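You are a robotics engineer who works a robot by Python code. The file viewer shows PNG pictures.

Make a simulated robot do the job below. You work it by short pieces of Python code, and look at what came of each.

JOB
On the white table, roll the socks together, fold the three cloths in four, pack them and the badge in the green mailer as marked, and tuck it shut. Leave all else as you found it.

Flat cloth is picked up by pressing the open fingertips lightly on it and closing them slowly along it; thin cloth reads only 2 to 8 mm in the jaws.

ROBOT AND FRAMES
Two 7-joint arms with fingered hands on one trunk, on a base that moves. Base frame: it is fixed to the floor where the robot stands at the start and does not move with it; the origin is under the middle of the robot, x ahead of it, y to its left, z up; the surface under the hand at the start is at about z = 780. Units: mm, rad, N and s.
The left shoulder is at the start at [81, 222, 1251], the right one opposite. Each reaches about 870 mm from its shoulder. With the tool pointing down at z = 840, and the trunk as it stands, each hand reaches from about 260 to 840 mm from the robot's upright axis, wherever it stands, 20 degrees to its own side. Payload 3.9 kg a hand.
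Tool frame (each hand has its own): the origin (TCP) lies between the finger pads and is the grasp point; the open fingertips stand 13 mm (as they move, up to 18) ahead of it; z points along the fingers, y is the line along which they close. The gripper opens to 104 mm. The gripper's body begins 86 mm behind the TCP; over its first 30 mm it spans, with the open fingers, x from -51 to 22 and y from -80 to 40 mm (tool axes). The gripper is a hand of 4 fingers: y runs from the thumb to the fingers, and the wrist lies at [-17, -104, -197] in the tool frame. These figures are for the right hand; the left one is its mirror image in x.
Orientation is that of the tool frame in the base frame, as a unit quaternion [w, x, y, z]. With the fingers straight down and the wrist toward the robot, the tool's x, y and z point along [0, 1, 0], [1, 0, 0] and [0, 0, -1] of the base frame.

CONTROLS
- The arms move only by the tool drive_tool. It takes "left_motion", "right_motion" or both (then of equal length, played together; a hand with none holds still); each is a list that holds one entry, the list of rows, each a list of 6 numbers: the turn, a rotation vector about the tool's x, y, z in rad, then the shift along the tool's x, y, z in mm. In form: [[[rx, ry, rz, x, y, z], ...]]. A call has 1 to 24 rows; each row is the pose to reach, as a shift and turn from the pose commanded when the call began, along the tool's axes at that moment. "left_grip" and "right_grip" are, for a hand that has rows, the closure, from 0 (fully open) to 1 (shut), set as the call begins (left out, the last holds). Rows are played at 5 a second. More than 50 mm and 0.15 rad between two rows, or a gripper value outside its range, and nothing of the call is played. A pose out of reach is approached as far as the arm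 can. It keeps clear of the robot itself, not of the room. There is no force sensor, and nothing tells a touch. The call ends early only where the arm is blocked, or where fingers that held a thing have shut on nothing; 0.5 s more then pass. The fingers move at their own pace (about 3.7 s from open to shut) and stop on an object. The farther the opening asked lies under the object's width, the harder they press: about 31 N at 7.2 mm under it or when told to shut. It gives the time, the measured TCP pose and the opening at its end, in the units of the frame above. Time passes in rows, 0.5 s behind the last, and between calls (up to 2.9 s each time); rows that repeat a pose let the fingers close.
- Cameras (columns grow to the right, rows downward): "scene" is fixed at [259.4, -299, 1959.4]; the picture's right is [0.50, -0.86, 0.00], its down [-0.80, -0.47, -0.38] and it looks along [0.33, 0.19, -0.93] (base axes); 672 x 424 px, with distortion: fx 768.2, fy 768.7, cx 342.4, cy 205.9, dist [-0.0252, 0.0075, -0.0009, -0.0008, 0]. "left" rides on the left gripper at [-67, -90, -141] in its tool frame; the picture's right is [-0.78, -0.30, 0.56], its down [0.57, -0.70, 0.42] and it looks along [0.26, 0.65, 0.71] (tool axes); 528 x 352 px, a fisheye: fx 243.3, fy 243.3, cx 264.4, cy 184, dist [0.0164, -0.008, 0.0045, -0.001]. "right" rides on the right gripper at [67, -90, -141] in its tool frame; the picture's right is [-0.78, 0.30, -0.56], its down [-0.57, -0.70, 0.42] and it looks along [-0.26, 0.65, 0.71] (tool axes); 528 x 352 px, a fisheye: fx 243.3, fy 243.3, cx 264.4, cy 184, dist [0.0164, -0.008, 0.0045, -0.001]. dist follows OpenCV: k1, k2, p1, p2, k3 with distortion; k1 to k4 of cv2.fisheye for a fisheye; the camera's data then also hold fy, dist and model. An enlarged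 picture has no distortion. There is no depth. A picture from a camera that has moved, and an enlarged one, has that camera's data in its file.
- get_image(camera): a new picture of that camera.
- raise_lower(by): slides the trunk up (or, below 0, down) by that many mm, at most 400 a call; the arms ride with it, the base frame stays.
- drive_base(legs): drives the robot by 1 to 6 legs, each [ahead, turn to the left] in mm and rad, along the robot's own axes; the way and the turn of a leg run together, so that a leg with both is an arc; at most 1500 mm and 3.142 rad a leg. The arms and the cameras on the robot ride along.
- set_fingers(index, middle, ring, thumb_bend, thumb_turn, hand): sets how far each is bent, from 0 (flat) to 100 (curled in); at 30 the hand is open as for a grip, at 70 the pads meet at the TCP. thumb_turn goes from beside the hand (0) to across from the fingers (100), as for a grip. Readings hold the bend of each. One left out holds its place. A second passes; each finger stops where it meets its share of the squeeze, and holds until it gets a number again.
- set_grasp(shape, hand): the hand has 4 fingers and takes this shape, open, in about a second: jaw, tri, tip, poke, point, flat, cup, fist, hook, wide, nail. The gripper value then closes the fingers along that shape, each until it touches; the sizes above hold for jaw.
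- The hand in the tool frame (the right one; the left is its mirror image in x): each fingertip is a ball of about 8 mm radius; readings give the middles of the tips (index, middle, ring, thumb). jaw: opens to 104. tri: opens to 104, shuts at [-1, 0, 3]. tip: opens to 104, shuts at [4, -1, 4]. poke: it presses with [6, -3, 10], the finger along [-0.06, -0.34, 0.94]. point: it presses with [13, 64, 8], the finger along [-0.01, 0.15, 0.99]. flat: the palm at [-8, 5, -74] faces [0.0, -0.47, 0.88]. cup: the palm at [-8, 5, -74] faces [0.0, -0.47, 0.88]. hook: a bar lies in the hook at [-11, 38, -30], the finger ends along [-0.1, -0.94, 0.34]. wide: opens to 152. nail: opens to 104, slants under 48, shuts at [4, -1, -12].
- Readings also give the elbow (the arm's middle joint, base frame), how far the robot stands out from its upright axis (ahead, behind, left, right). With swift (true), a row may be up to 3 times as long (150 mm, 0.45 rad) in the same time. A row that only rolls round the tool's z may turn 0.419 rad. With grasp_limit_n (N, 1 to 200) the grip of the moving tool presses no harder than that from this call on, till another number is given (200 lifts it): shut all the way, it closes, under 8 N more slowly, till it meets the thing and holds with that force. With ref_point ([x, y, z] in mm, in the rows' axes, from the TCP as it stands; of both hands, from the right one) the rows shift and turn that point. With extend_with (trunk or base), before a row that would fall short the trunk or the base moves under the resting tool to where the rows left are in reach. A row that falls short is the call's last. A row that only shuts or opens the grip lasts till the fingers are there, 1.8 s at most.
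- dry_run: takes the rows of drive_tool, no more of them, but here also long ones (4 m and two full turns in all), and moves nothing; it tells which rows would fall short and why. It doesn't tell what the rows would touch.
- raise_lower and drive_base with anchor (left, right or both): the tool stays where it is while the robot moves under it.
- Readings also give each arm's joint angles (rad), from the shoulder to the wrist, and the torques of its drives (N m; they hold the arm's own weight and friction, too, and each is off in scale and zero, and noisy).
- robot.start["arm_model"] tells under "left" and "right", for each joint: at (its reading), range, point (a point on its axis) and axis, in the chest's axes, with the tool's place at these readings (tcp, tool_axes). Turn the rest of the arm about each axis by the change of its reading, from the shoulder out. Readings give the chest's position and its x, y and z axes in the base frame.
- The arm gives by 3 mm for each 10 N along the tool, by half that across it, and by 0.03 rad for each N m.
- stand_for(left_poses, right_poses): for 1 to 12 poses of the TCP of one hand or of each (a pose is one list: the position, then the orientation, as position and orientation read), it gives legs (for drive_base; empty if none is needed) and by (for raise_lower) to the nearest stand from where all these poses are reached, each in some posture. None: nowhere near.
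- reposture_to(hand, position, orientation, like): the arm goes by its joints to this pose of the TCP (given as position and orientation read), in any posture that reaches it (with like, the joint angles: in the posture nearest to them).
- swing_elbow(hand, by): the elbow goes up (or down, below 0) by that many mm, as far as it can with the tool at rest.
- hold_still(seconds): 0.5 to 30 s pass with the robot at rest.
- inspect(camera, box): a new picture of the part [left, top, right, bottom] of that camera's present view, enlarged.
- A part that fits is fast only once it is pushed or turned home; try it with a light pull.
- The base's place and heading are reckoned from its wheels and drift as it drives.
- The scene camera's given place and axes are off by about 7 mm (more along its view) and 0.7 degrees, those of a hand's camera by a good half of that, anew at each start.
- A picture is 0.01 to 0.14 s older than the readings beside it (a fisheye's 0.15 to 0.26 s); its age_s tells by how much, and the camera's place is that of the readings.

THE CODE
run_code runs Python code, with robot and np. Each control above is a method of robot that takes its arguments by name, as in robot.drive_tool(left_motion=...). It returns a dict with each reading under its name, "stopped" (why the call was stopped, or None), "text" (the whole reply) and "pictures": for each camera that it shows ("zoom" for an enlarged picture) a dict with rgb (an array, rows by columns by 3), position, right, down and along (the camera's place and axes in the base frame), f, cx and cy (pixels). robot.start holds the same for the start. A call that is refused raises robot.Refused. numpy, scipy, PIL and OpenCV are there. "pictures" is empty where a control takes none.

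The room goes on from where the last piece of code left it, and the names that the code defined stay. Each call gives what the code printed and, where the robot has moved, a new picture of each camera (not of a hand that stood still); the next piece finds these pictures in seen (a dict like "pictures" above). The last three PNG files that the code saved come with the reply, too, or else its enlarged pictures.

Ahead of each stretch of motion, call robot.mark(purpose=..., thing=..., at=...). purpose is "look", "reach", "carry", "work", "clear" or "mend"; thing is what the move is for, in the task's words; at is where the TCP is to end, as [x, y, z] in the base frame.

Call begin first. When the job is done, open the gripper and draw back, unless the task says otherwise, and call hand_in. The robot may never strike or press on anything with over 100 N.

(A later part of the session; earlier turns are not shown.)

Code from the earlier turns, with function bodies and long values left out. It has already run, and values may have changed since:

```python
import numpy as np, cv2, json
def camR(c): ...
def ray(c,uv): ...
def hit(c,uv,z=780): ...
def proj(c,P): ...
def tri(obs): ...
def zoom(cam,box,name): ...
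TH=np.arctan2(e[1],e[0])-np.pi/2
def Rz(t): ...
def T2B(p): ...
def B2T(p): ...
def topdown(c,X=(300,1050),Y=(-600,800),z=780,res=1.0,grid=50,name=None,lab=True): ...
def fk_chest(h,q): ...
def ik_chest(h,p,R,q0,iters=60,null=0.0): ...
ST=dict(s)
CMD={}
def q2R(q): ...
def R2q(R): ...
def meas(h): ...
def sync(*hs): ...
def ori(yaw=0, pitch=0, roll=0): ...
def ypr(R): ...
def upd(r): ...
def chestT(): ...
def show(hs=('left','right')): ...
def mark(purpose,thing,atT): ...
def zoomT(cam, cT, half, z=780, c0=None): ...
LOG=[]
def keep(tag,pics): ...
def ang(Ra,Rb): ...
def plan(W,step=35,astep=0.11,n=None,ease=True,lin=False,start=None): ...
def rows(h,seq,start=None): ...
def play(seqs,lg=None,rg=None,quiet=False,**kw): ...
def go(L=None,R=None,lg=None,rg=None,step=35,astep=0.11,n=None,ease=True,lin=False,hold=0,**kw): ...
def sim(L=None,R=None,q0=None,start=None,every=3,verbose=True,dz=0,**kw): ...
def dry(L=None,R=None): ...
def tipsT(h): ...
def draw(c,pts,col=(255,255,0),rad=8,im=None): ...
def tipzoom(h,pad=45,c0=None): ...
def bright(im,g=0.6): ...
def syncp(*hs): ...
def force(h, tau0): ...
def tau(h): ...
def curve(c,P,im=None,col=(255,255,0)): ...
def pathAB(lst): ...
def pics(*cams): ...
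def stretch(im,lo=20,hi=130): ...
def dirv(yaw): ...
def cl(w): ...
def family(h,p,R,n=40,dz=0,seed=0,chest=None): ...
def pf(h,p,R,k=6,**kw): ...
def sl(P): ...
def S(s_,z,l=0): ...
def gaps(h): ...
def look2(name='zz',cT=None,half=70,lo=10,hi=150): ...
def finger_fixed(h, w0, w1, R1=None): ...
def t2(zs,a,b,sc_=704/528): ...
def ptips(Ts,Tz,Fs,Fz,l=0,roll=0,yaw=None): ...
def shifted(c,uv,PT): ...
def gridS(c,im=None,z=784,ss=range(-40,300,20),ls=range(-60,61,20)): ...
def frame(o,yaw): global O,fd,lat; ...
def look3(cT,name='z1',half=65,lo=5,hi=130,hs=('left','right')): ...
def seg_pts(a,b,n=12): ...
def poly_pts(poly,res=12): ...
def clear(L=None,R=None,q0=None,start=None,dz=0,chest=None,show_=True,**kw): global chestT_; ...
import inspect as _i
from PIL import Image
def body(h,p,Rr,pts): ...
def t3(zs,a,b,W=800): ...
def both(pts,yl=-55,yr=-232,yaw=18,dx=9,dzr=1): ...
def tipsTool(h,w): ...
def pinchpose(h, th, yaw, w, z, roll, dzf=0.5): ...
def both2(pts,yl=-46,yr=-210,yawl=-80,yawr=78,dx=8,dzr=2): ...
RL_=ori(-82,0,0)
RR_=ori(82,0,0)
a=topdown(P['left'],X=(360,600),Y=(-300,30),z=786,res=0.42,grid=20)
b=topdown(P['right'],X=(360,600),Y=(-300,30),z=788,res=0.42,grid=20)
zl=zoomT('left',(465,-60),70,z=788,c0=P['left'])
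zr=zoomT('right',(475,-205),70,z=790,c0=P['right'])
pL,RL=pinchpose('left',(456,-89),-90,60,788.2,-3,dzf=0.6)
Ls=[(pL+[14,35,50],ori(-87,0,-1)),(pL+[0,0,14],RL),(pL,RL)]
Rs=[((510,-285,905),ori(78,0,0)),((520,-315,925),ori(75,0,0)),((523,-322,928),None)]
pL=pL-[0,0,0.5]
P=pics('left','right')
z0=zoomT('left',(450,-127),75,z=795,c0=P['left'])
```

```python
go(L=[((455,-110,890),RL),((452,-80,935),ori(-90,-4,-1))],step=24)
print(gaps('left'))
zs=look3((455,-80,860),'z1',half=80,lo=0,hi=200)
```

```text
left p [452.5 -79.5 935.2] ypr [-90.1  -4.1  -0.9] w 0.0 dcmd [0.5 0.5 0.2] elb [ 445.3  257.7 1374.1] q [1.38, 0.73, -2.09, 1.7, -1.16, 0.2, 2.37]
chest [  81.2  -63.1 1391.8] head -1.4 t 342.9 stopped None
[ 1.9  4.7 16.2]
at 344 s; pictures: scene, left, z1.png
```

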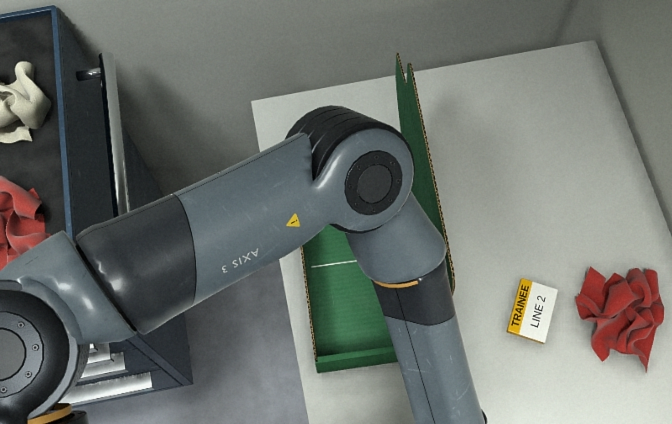

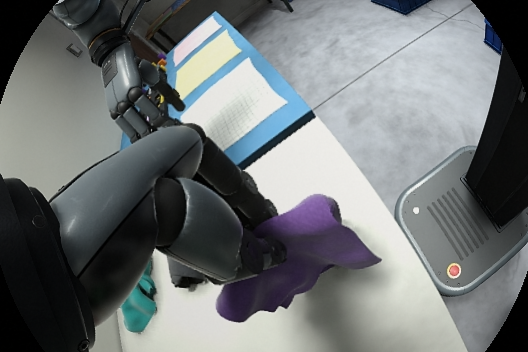

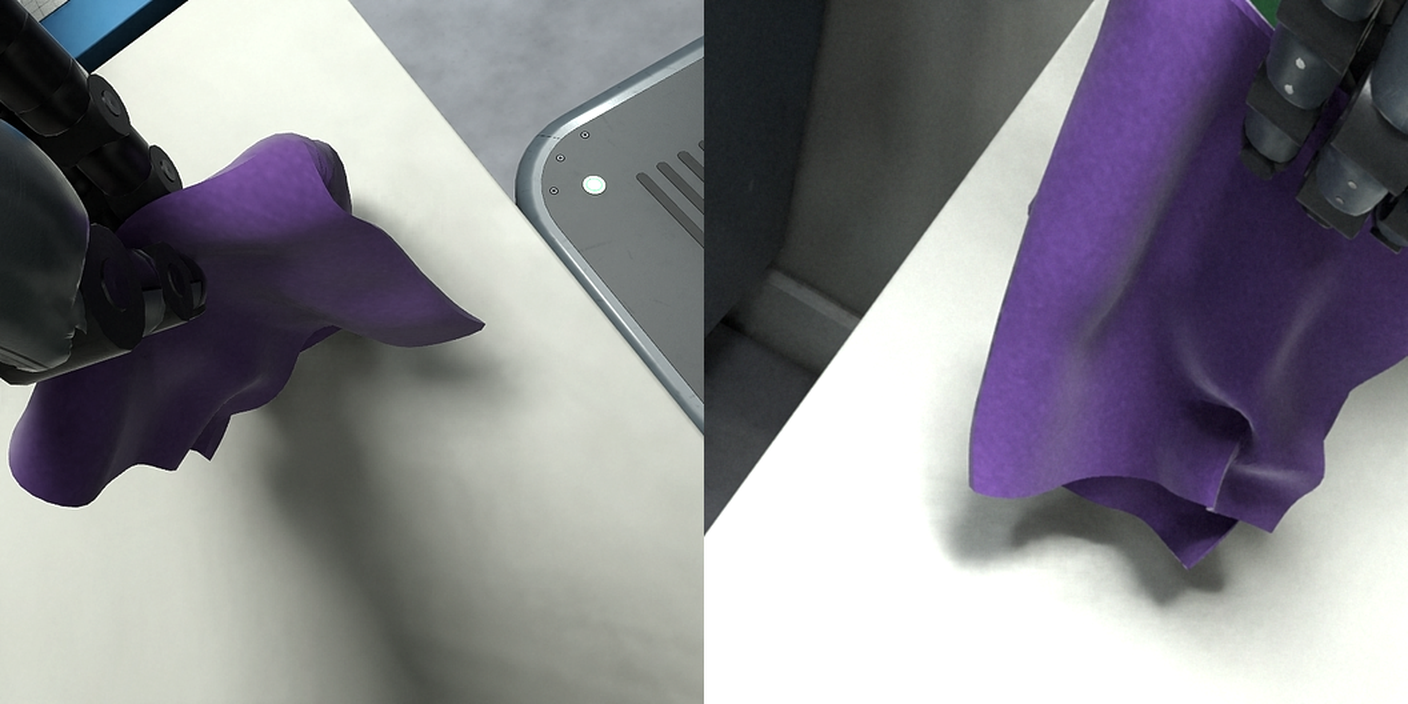

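```python
P=pics('left','right')
zr=zoomT('right',(455,-80),130,z=870,c0=P['right']); zl=robot.inspect(camera='left',box=[190,170,410,345])['pictures']['zoom']
Image.fromarray(np.hstack([bright(zl['rgb'],0.6),bright(zr['rgb'],0.6)])).resize((1600,800),Image.LANCZOS).save('z1.png'); zs=[zl,zr]
def hitY(c,uv,Y):
    d=ray(c,uv)[0]; p=np.array(c['position'],float); a=B2T(p); b=B2T(p+d*100); t=(Y-a[1])/(b[1]-a[1]); return a+(b-a)*t
```

```text
at 344 s; pictures: z1.png
```

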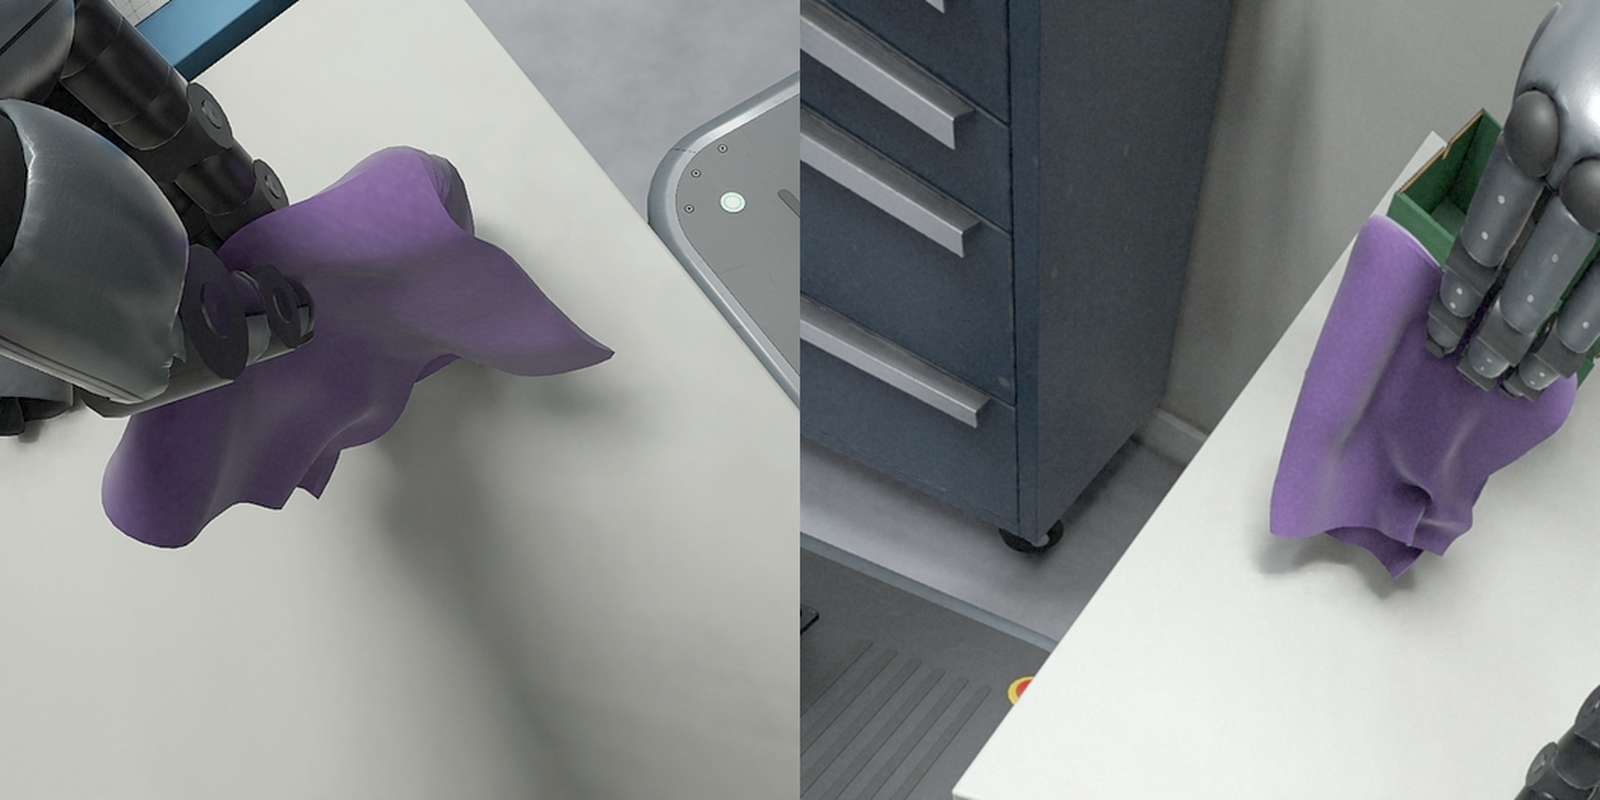

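```python
X=445
Ls1=[((X+3,30,948),ori(-88,-6,3)),((X,140,942),ori(-88,-10,4))]
Ls2=[((X,112,918),ori(-88,-16,3)),((X,82,893),ori(-89,-23,2)),((X,54,861),ori(-90,-30,0)),((X,32,828),ori(-90,-37,-2)),((X,18,808),ori(-90,-40,-3))]
q=clear(L=Ls1); clear(L=Ls2,q0=q,start={'left':(np.array(Ls1[-1][0],float),Ls1[-1][1]),'right':CMD['right']})
```

```text
left n 8 ikerr 0.0 margin 0.42 (3, 2) {'lid': (47, 'wrist', 7), 'walls': (76, 'thumb', 7), 'cab': (296, 'cam', 7)} q [1.16, 1.39, -2.03, 1.92, -1.13, 0.31, 1.81] elb [ 320.1  406.  1404.9]
arms (159, 'fing', 'fing', 0)
left n 7 ikerr 0.1 margin 0.11 (7, 4) {'lid': (52, 'wrist', 0), 'walls': (74, 'thumb', 0), 'cab': (304, 'cam', 0)} q [1.32, 0.31, -2.27, 1.25, -1.46, 0.61, 2.85] elb [ 451.5  154.7 1313.7]
arms (196, 'wrist', 'fing', 6)
at 344 s; pictures: none, as the robot has not moved
```

```python
Ls2=[((X,112,918),ori(-89,-14,3)),((X,82,893),ori(-90,-20,2)),((X,54,861),ori(-90,-27,0)),((X,32,828),ori(-90,-33,-2)),((X,18,807),ori(-90,-36,-3))]
clear(L=Ls2+[((X,-20,805),None),((X,-30,860),ori(-85,-20,0))],q0=q,start={'left':(np.array(Ls1[-1][0],float),Ls1[-1][1]),'right':CMD['right']})
print(dry(L=Ls1+Ls2+[((X,-20,805),ori(-90,-36,-3))]))
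```

```text
left n 10 ikerr 0.2 margin 0.03 (7, 9) {'lid': (51, 'wrist', 0), 'walls': (74, 'thumb', 0), 'cab': (303, 'cam', 0)} q [1.51, 0.42, -2.36, 1.53, -1.43, 0.19, 2.97] elb [ 465.1  169.5 1379. ]
arms (172, 'wrist', 'fing', 6)
every row is in reach
left fingertips at the last pose, as now bent (base frame): [[275.0, -341.0, 801.0], [287.0, -355.0, 799.0], [299.0, -368.0, 804.0], [289.0, -338.0, 811.0]]
every row is in reach
left fingertips at the last pose, as now bent (base frame): [[275.0, -341.0, 801.0], [287.0, -355.0, 799.0], [299.0, -368.0, 804.0], [289.0, -338.0, 811.0]]
at 344 s; pictures: scene
```

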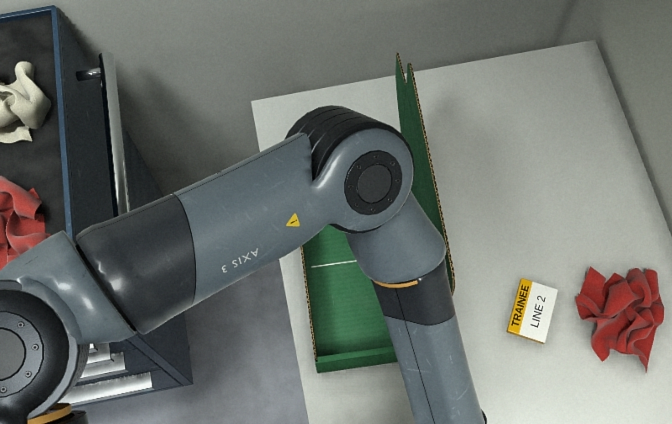

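```python
mark('work','purple cloth',(X,18,809))
go(L=Ls1,step=34,quiet=True)
Ls2[-1]=((X,18,810),Ls2[-1][1])
go(L=Ls2,step=19,astep=0.09)
print(tipsT('left'))
P=pics('left','right','scene')
zl=zoomT('left',(450,70),85,z=790,c0=P['left']); zr=zoomT('right',(455,60),85,z=795,c0=P['right'])
Image.fromarray(np.hstack([bright(zl['rgb'],0.7),bright(zr['rgb'],0.7)])).resize((1600,800),Image.LANCZOS).save('z1.png')
a=topdown(zl,X=(360,560),Y=(-30,190),z=790,res=0.3,grid=20,name='td')
```

```text
left p [445.1  18.1 810.6] ypr [-90.1 -36.4  -3.1] w 0.0 dcmd [0.1 0.1 0.6] elb [ 444.3  193.3 1302.1] q [1.23, 0.44, -2.11, 1.3, -1.61, 0.65, 2.83]
chest [  81.4  -64.  1391.9] head -1.4 t 348.9 stopped None
[[438.2  18.5 806.2]
 [455.7  17.1 804.8]
 [474.2  18.9 808.9]
 [445.   30.3 816.5]]
at 349 s; pictures: scene, left, z1.png, td.png
```

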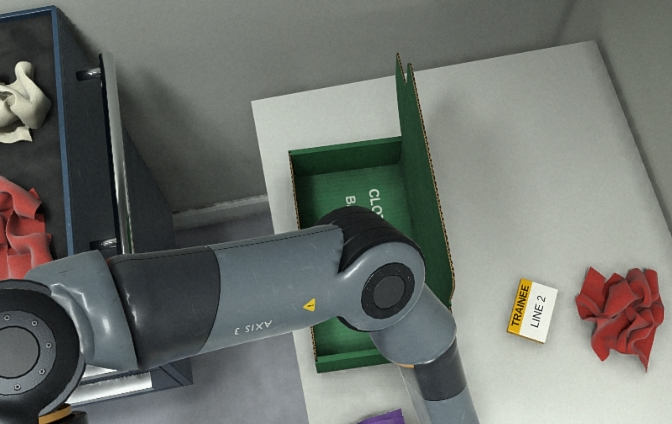

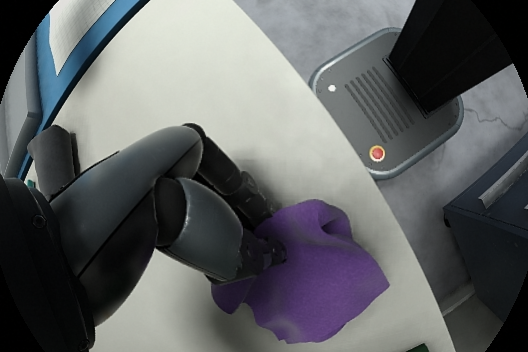

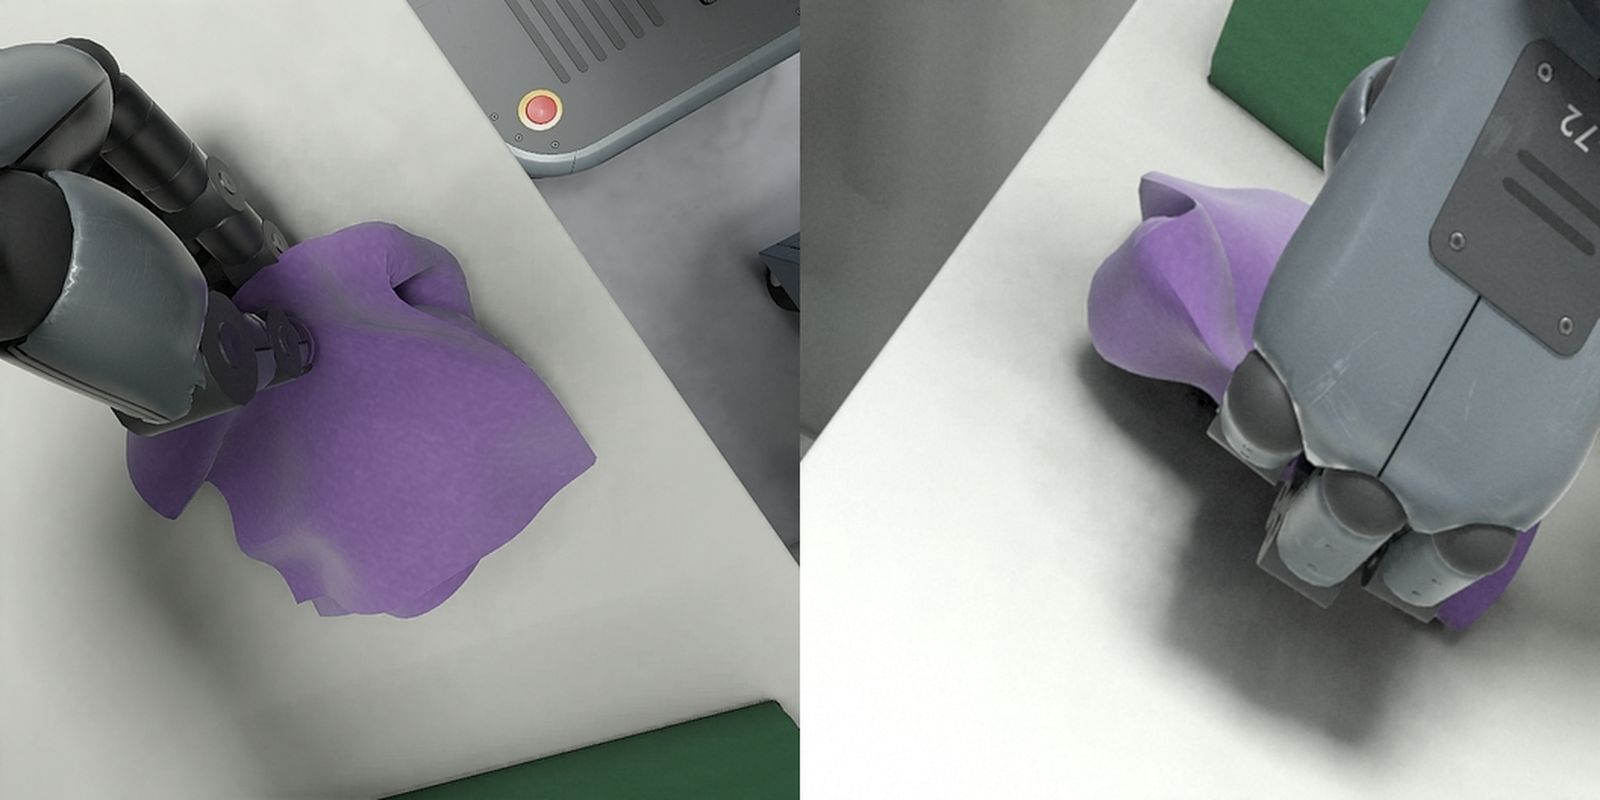

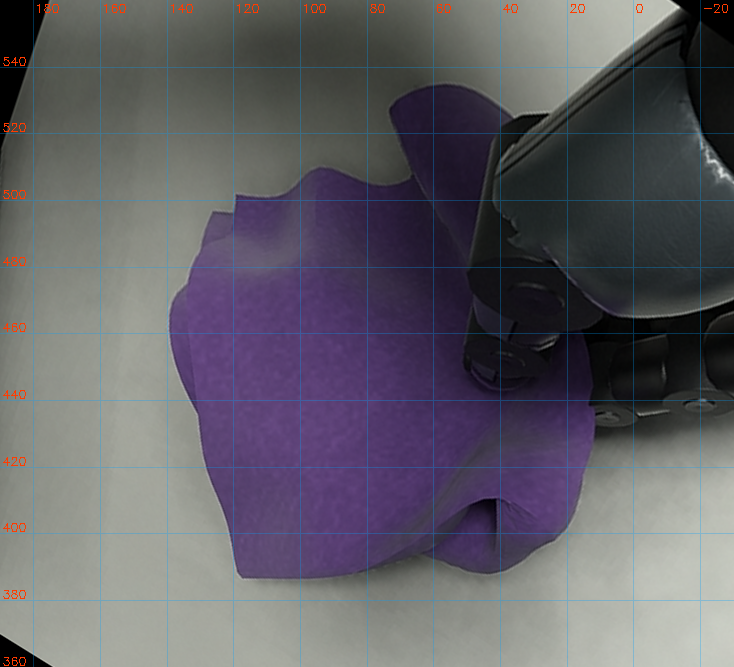

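```python
def thumbpose(h,th,yaw,pitch,roll,w):
    Rr=ori(yaw,pitch,roll); return np.array(th,float)-Rr@tipsTool(h,w)[3],Rr
W=[thumbpose('left',(446,28,815),-90,-22,-3,12),thumbpose('left',(447,18,809),-90,-8,-3,20),thumbpose('left',(448,2,805),-90,0,-3,20),thumbpose('left',(448,-8,812),-90,0,-3,20),thumbpose('left',(448,-8,835),-88,0,-3,20)]
W.append(((440,-5,885),ori(-80,0,0)))
for p,Rr in W[:3]: print((tipsTool('left',20)@Rr.T+p).round(0).tolist())
clear(L=W,step=10,astep=0.09)
mark('clear','purple cloth',W[-1][0])
go(L=W,lg=cl(21),step=14,astep=0.09)
P=pics('left','right','scene')
zl=zoomT('left',(450,70),85,z=790,c0=P['left']); zr=zoomT('right',(455,60),75,z=795,c0=P['right'])
Image.fromarray(np.hstack([bright(zl['rgb'],0.7),bright(zr['rgb'],0.7)])).resize((1600,800),Image.LANCZOS).save('z1.png')
a=topdown(zl,X=(360,560),Y=(-30,190),z=790,res=0.3,grid=20,name='td')
```

```text
[[437.0, -2.0, 803.0], [457.0, -1.0, 801.0], [478.0, -2.0, 804.0], [446.0, 32.0, 816.0]]
[[438.0, -18.0, 804.0], [458.0, -18.0, 802.0], [479.0, -17.0, 805.0], [447.0, 18.0, 809.0]]
[[439.0, -34.0, 805.0], [459.0, -34.0, 803.0], [480.0, -33.0, 806.0], [448.0, 2.0, 805.0]]
left n 17 ikerr 0.2 margin 0.21 (7, 0) {'lid': (33, 'wrist', 7), 'walls': (123, 'wrist', 7), 'cab': (286, 'elbow', 7)} q [1.0, 0.98, -1.9, 1.72, -1.32, 0.13, 2.27] elb [ 378.   342.8 1316.1]
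arms (215, 'wrist', 'fing', 0)
left p [440.3  -4.8 885.9] ypr [-79.9   0.2  -0.3] w 19.6 dcmd [0.3 0.2 0.9] elb [ 374.8  345.3 1313.9] q [0.99, 0.99, -1.88, 1.72, -1.32, 0.14, 2.26]
chest [  81.2  -63.6 1391.8] head -1.4 t 352.4 stopped None
at 352 s; pictures: scene, left, z1.png, td.png
```

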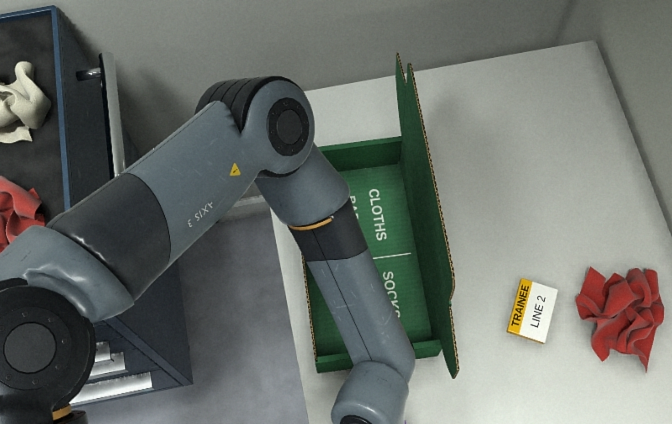

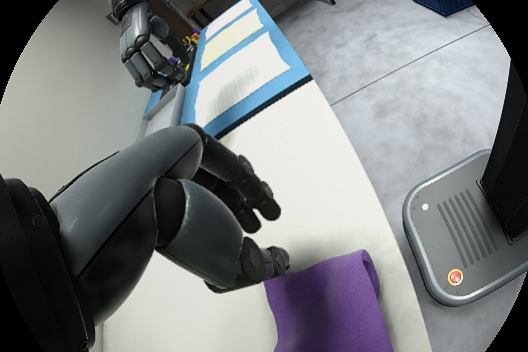

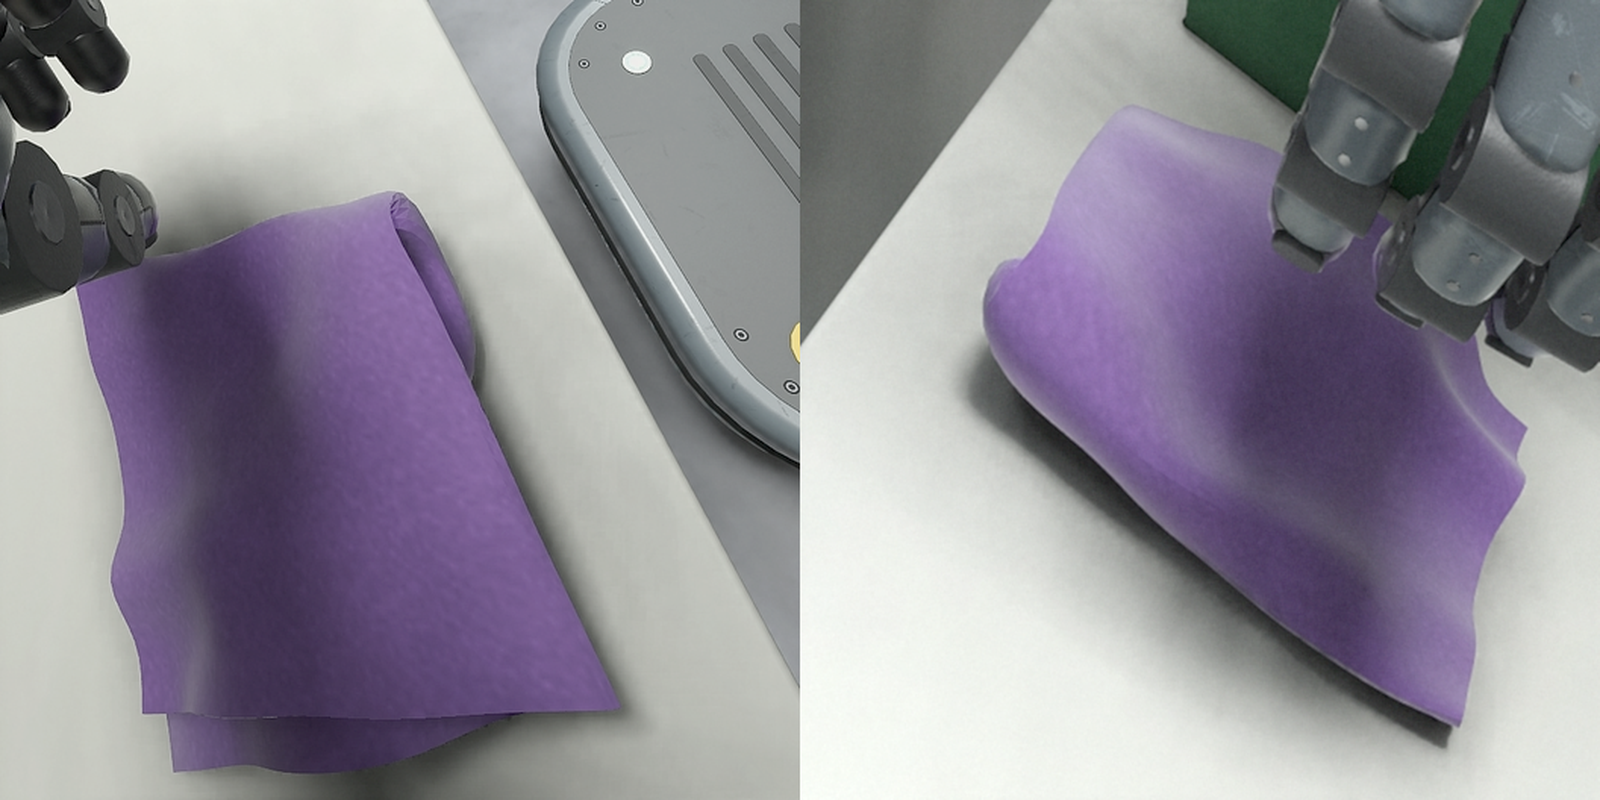

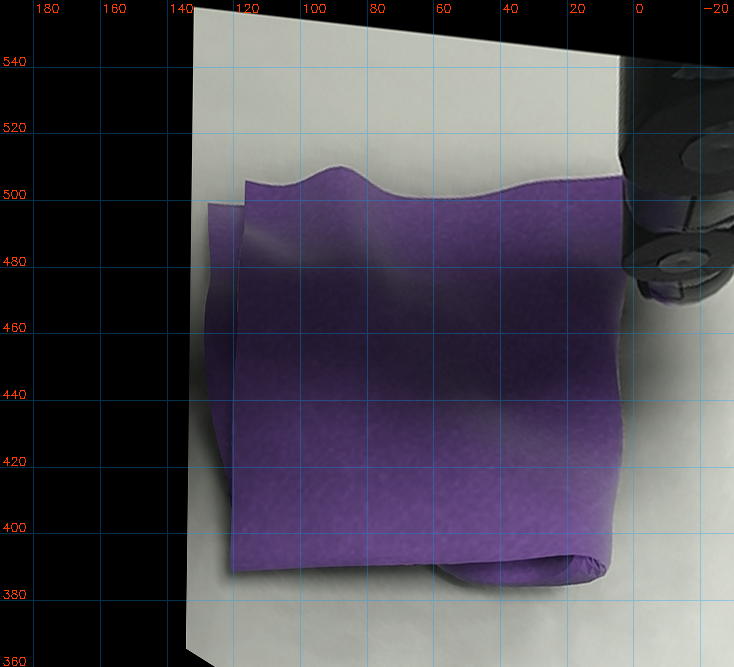

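```python
pL,RL=pinchpose('left',(440,92),-88,46,790.5,-2,dzf=0.6)
print(pL,ypr(RL))
Ls=[(pL+[0,-15,55],RL),(pL+[0,0,18],RL),(pL,RL)]
Rs=[((600,-280,955),ori(45,0,0)),((680,-225,965),ori(15,0,0)),((700,-205,965),ori(8,0,0))]
clear(L=Ls,R=Rs,step=30)
mark('work','purple cloth',pL+[0,40,0])
go(L=Ls,R=Rs,lg=cl(46),step=30,astep=0.12,hold=1)
go(L=[(pL+[0,40,0],RL)],step=14)
mark('clear','purple cloth',pL+[-10,60,110])
go(L=[(pL+[0,40,25],RL),(pL+[-15,55,115],ori(-80,0,0))],step=30)
P=pics('left','right','scene')
zl=zoomT('left',(450,105),85,z=790,c0=P['left']); zr=zoomT('right',(870,-190),110,z=795,c0=P['right'])
Image.fromarray(np.hstack([bright(zl['rgb'],0.7),bright(zr['rgb'],0.8)])).resize((1600,800),Image.LANCZOS).save('z1.png')
a=topdown(zl,X=(350,560),Y=(0,210),z=790,res=0.3,grid=20); b=topdown(zr,X=(770,980),Y=(-300,-90),z=790,res=0.3,grid=20)
Image.fromarray(np.hstack([a,b])).save('td.png')
```

```text
[441.2  60.7 794.7] [-88.    1.9  -2. ]
left n 12 ikerr 0.2 margin 0.75 (3, 0) {'lid': (35, 'wrist', 5), 'walls': (48, 'wrist', 11), 'cab': (228, 'elbow', 11)} q [0.47, 0.91, -1.44, 1.36, -0.95, 0.47, 1.37] elb [ 289.8  355.3 1221.8]
right n 12 ikerr 0.1 margin 0.59 (4, 2) {'lid': (270, 'cam', 11), 'walls': (398, 'cam', 11), 'cab': (690, 'cam', 11)} q [0.75, 0.81, -1.22, 1.61, 0.43, -0.86, 1.12] elb [ 344.3 -458.3 1252. ]
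arms (237, 'fing', 'fing', 0)
left p [441.6  60.3 797.8] ypr [-87.9   1.4  -2. ] w 43.8 dcmd [ 0.4 -0.4  3.1] elb [ 292.5  356.7 1225.9] q [0.49, 0.92, -1.46, 1.37, -0.95, 0.46, 1.39]
right p [ 698.9 -204.4  966.7] ypr [ 8.1  0.1 -0. ] w 34.6 dcmd [-1.1  0.6  1.7] elb [ 343.4 -458.4 1252.8] q [0.75, 0.81, -1.22, 1.62, 0.43, -0.86, 1.12]
chest [  80.5  -63.7 1392.5] head -1.4 t 355.1 stopped None
left p [442.   99.3 798. ] ypr [-88.    1.5  -1.8] w 44.5 dcmd [ 0.8 -1.5  3.3] elb [ 277.   370.7 1232.2] q [0.43, 0.98, -1.4, 1.36, -0.9, 0.52, 1.28]
chest [  80.4  -63.9 1392.4] head -1.4 t 356.4 stopped None
left p [425.5 115.4 910.6] ypr [-80.1  -0.1   0.1] w 44.5 dcmd [-0.7 -0.4  0.9] elb [ 263.8  423.6 1332.9] q [0.56, 1.37, -1.49, 1.86, -1.04, 0.34, 1.66]
chest [  80.8  -63.4 1392.4] head -1.4 t 357.8 stopped None
at 358 s; pictures: scene, right, left, z1.png, td.png
```

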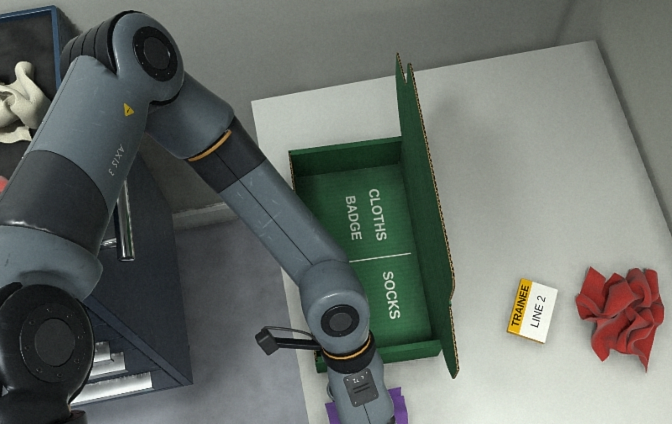

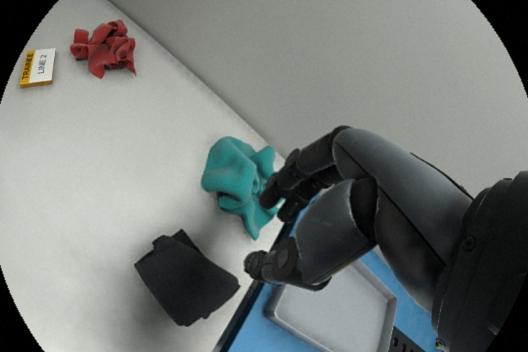

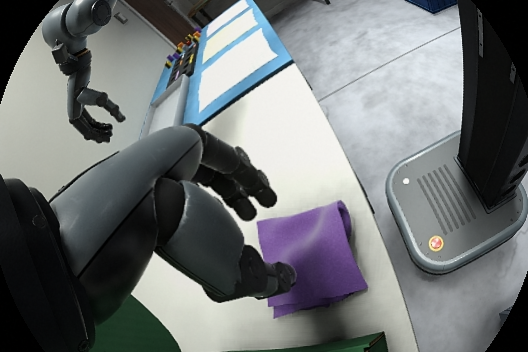

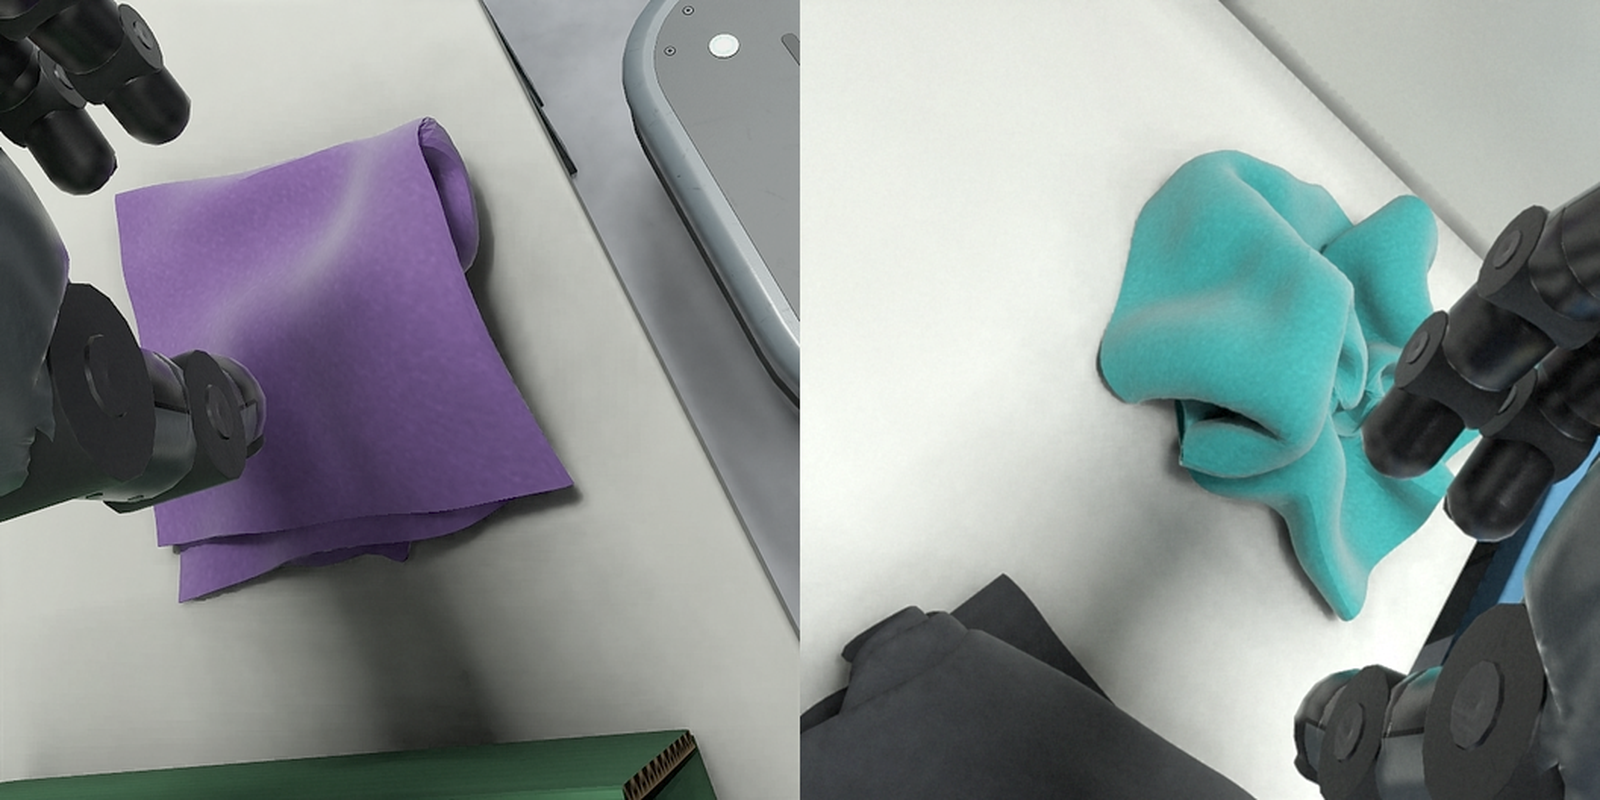

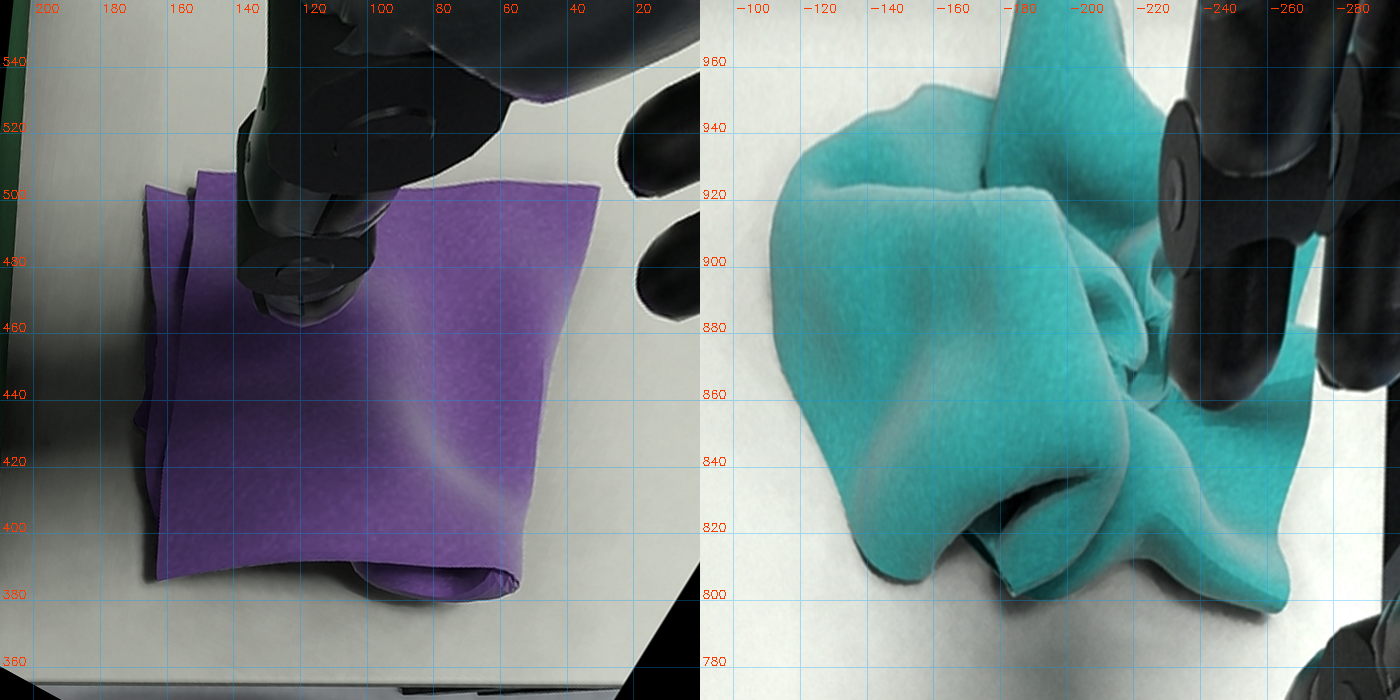

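```python
z1=zoomT('right',(815,-185),38,z=792,c0=P['right']); z2=zoomT('right',(825,-250),42,z=792,c0=P['right'])
Image.fromarray(np.hstack([bright(z1['rgb'],0.9),bright(z2['rgb'],0.9)])).resize((1600,800),Image.LANCZOS).save('z1.png')
print([k for k in LOG][:60] if isinstance(LOG,dict) else len(LOG))
```

```text
18
at 358 s; pictures: z1.png
```

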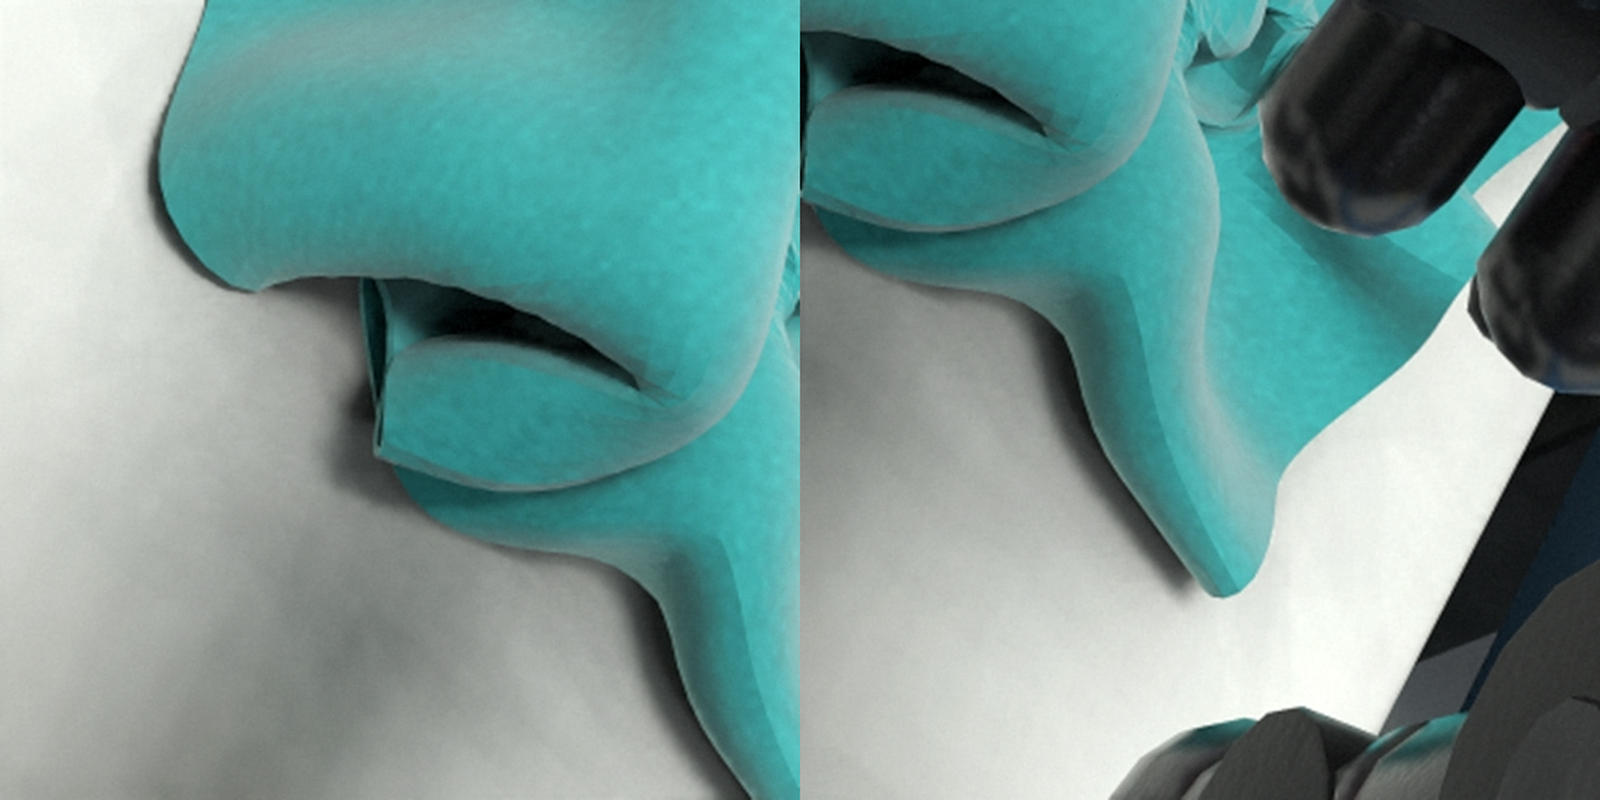

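```python
pT,RT=pinchpose('right',(786,-238),-35,36,794.5,3,dzf=0.3)
print(pT,ypr(RT),tipsTool('right',36)@RT.T+pT)
for dz in (-100,-130,-160):
    print('dz',dz)
    st={'left':CMD['left'],'right':(CMD['right'][0]+[0,0,dz],CMD['right'][1])}
    clear(L=[(CMD['left'][0]+[0,0,0.1],None),(CMD['left'][0]+[0,0,0.2],None)],R=[(pT+[0,0,45],RT),(pT,RT)],dz=dz,start=st)
```

```text
[ 807.4 -253.2  798.7] [-35.    2.1   3. ] [[ 833.7 -260.5  796.8]
 [ 822.4 -277.4  794.8]
 [ 809.6 -293.7  797.6]
 [ 786.  -238.   794.5]]
dz -100
left n 10 ikerr 1762.5 margin 0.05 (4, 0) {'lid': (73, 'palm', 9), 'walls': (65, 'thumb', 0), 'cab': (268, 'cam', 9)} q [-0.23, 0.12, -1.55, 0.09, 1.59, 1.74, -0.42] elb [  194.    165.  -1195.2]
right n 10 ikerr 2027.5 margin 0.03 (3, 0) {'lid': (258, 'cam', 0), 'walls': (353, 'cam', 0), 'cab': (684, 'cam', 0)} q [-0.07, -0.37, -2.47, 0.09, 1.48, -1.96, 2.84] elb [ -125.9   109.3 -1236.7]
arms (132, 'palm', 'palm', 7)
dz -130
left n 10 ikerr 1780.8 margin 0.05 (4, 0) {'lid': (73, 'palm', 9), 'walls': (65, 'thumb', 0), 'cab': (268, 'cam', 9)} q [-0.16, 0.12, -1.61, 0.08, 1.57, 1.6, -0.5] elb [  192.1   182.4 -1221.3]
right n 10 ikerr 2051.4 margin 0.03 (3, 0) {'lid': (259, 'cam', 0), 'walls': (344, 'cam', 0), 'cab': (681, 'cam', 0)} q [-0.07, -0.37, -2.49, 0.09, 1.48, -1.96, 2.84] elb [ -125.9   107.5 -1266.8]
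arms (150, 'palm', 'palm', 6)
dz -160
left n 10 ikerr 1789.2 margin 0.04 (4, 9) {'lid': (73, 'palm', 9), 'walls': (65, 'thumb', 0), 'cab': (268, 'cam', 9)} q [-0.09, 0.13, -1.81, 0.08, 1.55, 1.39, -0.74] elb [  191.8   198.9 -1248.7]
right n 10 ikerr 2078.7 margin 0.03 (3, 0) {'lid': (260, 'cam', 0), 'walls': (337, 'cam', 0), 'cab': (680, 'cam', 0)} q [-0.09, -0.37, -2.54, 0.09, 1.47, -1.96, 2.84] elb [ -125.    101.7 -1297.6]
arms (164, 'palm', 'palm', 0)
at 358 s; pictures: none, as the robot has not moved
```

```python
print(chestT(), ST['chest position'], ST['chest axes'])
```

```text
(array([   -7.7,   114.7, -1391.4]), array([[-0.3,  1. ,  0.1],
       [ 1. ,  0.3,  0. ],
       [ 0. ,  0.1, -1. ]])) [6.0, -102.5, 1392.4] [[0.6442, -0.7649, 0.0002], [0.7649, 0.6442, 0.0001], [-0.0002, 0.0001, 1.0]]
at 358 s; pictures: none, as the robot has not moved
```

```python
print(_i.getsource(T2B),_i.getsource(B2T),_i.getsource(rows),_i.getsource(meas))
Rt_=RT; RT=Rz(TH)
print(chestT()); show()
used=set()
for n,f in list(globals().items()):
    if callable(f) and hasattr(f,'__code__') and getattr(f,'__globals__',None) is globals():
        def names(co):
            s=set(co.co_names)
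            for k in co.co_consts:
                if hasattr(k,'co_names'): s|=names(k)
            return s
        used|={k for k in names(f.__code__) if k in globals() and not callable(globals()[k]) and not str(type(globals()[k])).startswith("<class 'module")}
print(sorted(used))
for dz in (-100,-130,-160):
    print('dz',dz)
    st={'left':CMD['left'],'right':(CMD['right'][0]+[0,0,dz],CMD['right'][1])}
    clear(L=[(CMD['left'][0]+[0,0,0.1],None),(CMD['left'][0]+[0,0,0.2],None)],R=[(pT+[0,0,45],Rt_),(pT,Rt_)],dz=dz,start=st)
```

```text
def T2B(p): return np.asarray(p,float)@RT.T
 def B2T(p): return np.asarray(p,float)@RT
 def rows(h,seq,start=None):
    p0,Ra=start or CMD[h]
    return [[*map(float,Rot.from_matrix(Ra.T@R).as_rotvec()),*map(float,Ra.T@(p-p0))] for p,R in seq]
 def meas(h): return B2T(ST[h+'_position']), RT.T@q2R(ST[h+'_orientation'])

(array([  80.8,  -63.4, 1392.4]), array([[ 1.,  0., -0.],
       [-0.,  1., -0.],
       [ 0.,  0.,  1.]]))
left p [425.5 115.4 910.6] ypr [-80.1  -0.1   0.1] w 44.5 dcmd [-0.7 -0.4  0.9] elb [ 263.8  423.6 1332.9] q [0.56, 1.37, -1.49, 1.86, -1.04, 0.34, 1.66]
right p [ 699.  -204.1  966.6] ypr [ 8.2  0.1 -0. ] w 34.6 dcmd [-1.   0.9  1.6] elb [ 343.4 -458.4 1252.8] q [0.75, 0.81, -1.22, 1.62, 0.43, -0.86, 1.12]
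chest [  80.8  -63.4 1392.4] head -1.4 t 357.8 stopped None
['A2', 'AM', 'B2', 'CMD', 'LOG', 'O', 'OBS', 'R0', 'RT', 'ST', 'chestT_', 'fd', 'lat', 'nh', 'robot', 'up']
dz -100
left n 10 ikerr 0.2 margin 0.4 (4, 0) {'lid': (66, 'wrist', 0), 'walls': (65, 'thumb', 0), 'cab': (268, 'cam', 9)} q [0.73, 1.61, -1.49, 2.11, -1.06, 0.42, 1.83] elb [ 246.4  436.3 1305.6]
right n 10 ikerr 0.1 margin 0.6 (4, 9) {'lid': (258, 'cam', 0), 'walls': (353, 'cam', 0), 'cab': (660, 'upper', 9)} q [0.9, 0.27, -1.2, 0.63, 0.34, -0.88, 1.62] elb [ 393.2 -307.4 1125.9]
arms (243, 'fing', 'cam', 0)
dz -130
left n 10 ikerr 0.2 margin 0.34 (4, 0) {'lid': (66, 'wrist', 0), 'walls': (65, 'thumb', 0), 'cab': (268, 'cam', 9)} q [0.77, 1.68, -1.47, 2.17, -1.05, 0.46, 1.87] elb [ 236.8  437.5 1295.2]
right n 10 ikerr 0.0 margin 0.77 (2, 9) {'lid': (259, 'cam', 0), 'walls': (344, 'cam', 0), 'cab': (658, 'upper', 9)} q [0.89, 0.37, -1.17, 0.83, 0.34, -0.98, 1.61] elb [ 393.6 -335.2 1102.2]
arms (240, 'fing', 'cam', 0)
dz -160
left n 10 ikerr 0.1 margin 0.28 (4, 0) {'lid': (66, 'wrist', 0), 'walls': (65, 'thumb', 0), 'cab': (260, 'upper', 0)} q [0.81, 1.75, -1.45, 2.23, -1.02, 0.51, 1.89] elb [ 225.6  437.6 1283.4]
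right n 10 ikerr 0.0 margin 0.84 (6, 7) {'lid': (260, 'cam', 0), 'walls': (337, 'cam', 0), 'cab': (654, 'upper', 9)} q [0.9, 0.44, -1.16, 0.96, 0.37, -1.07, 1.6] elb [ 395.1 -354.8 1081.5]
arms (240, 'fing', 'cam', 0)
at 358 s; pictures: none, as the robot has not moved
```

```python
pT,Rt_=pinchpose('right',(786,-240),-27,36,794.5,3,dzf=0.3)
print(pT,tipsTool('right',36)@Rt_.T+pT)
mark('reach','teal cloth',pT)
Rs=[(pT+[-4,2,165],Rt_)]
clear(R=Rs)
go(R=Rs,rg=cl(37),step=30)
upd(robot.raise_lower(by=-120,anchor='left')); sync(); show()
P=pics('right')
zr=zoomT('right',(815,-245),50,z=792,c0=P['right'])
Image.fromarray(bright(zr['rgb'],0.8)).resize((800,800),Image.LANCZOS).save('z1.png')
a=topdown(zr,X=(750,890),Y=(-310,-170),z=795,res=0.2,grid=20,name='td'); print(tipsT('right'))
```

```text
[ 809.3 -252.1  798.7] [[ 836.3 -255.7  796.8]
 [ 827.5 -274.   794.8]
 [ 817.2 -291.9  797.6]
 [ 786.  -240.   794.5]]
right n 7 ikerr 0.0 margin 0.89 (2, 6) {'lid': (272, 'cam', 0), 'walls': (399, 'cam', 0), 'cab': (697, 'cam', 0)} q [0.87, 0.49, -1.13, 1.05, 0.37, -1.0, 1.48] elb [ 388.7 -371.5 1240.2]
arms (271, 'fing', 'cam', 0)
right p [ 804.8 -249.1  965.1] ypr [-26.9   2.1   3.2] w 34.6 dcmd [-0.6  1.   1.4] elb [ 388.  -373.7 1238.9] q [0.87, 0.5, -1.13, 1.06, 0.36, -1.01, 1.48]
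chest [  81.4  -63.  1391.6] head -1.4 t 359.6 stopped None
left p [426.4 115.7 911. ] ypr [-79.9  -0.1   0.1] w 44.5 dcmd [0. 0. 0.] elb [ 237.8  438.4 1297. ] q [0.71, 1.66, -1.43, 2.15, -1.08, 0.46, 1.88]
right p [ 804.8 -249.2  846. ] ypr [-26.8   2.3   3.2] w 34.6 dcmd [0. 0. 0.] elb [ 388.8 -374.1 1120.9] q [0.87, 0.5, -1.13, 1.06, 0.37, -1.01, 1.48]
chest [  81.2  -63.2 1272.7] head -1.4 t 361.9 stopped None
[[ 831.4 -252.6  843.6]
 [ 822.4 -270.5  842.2]
 [ 813.7 -290.   844.5]
 [ 781.5 -236.8  841.7]]
at 362 s; pictures: scene, right, z1.png, td.png
```

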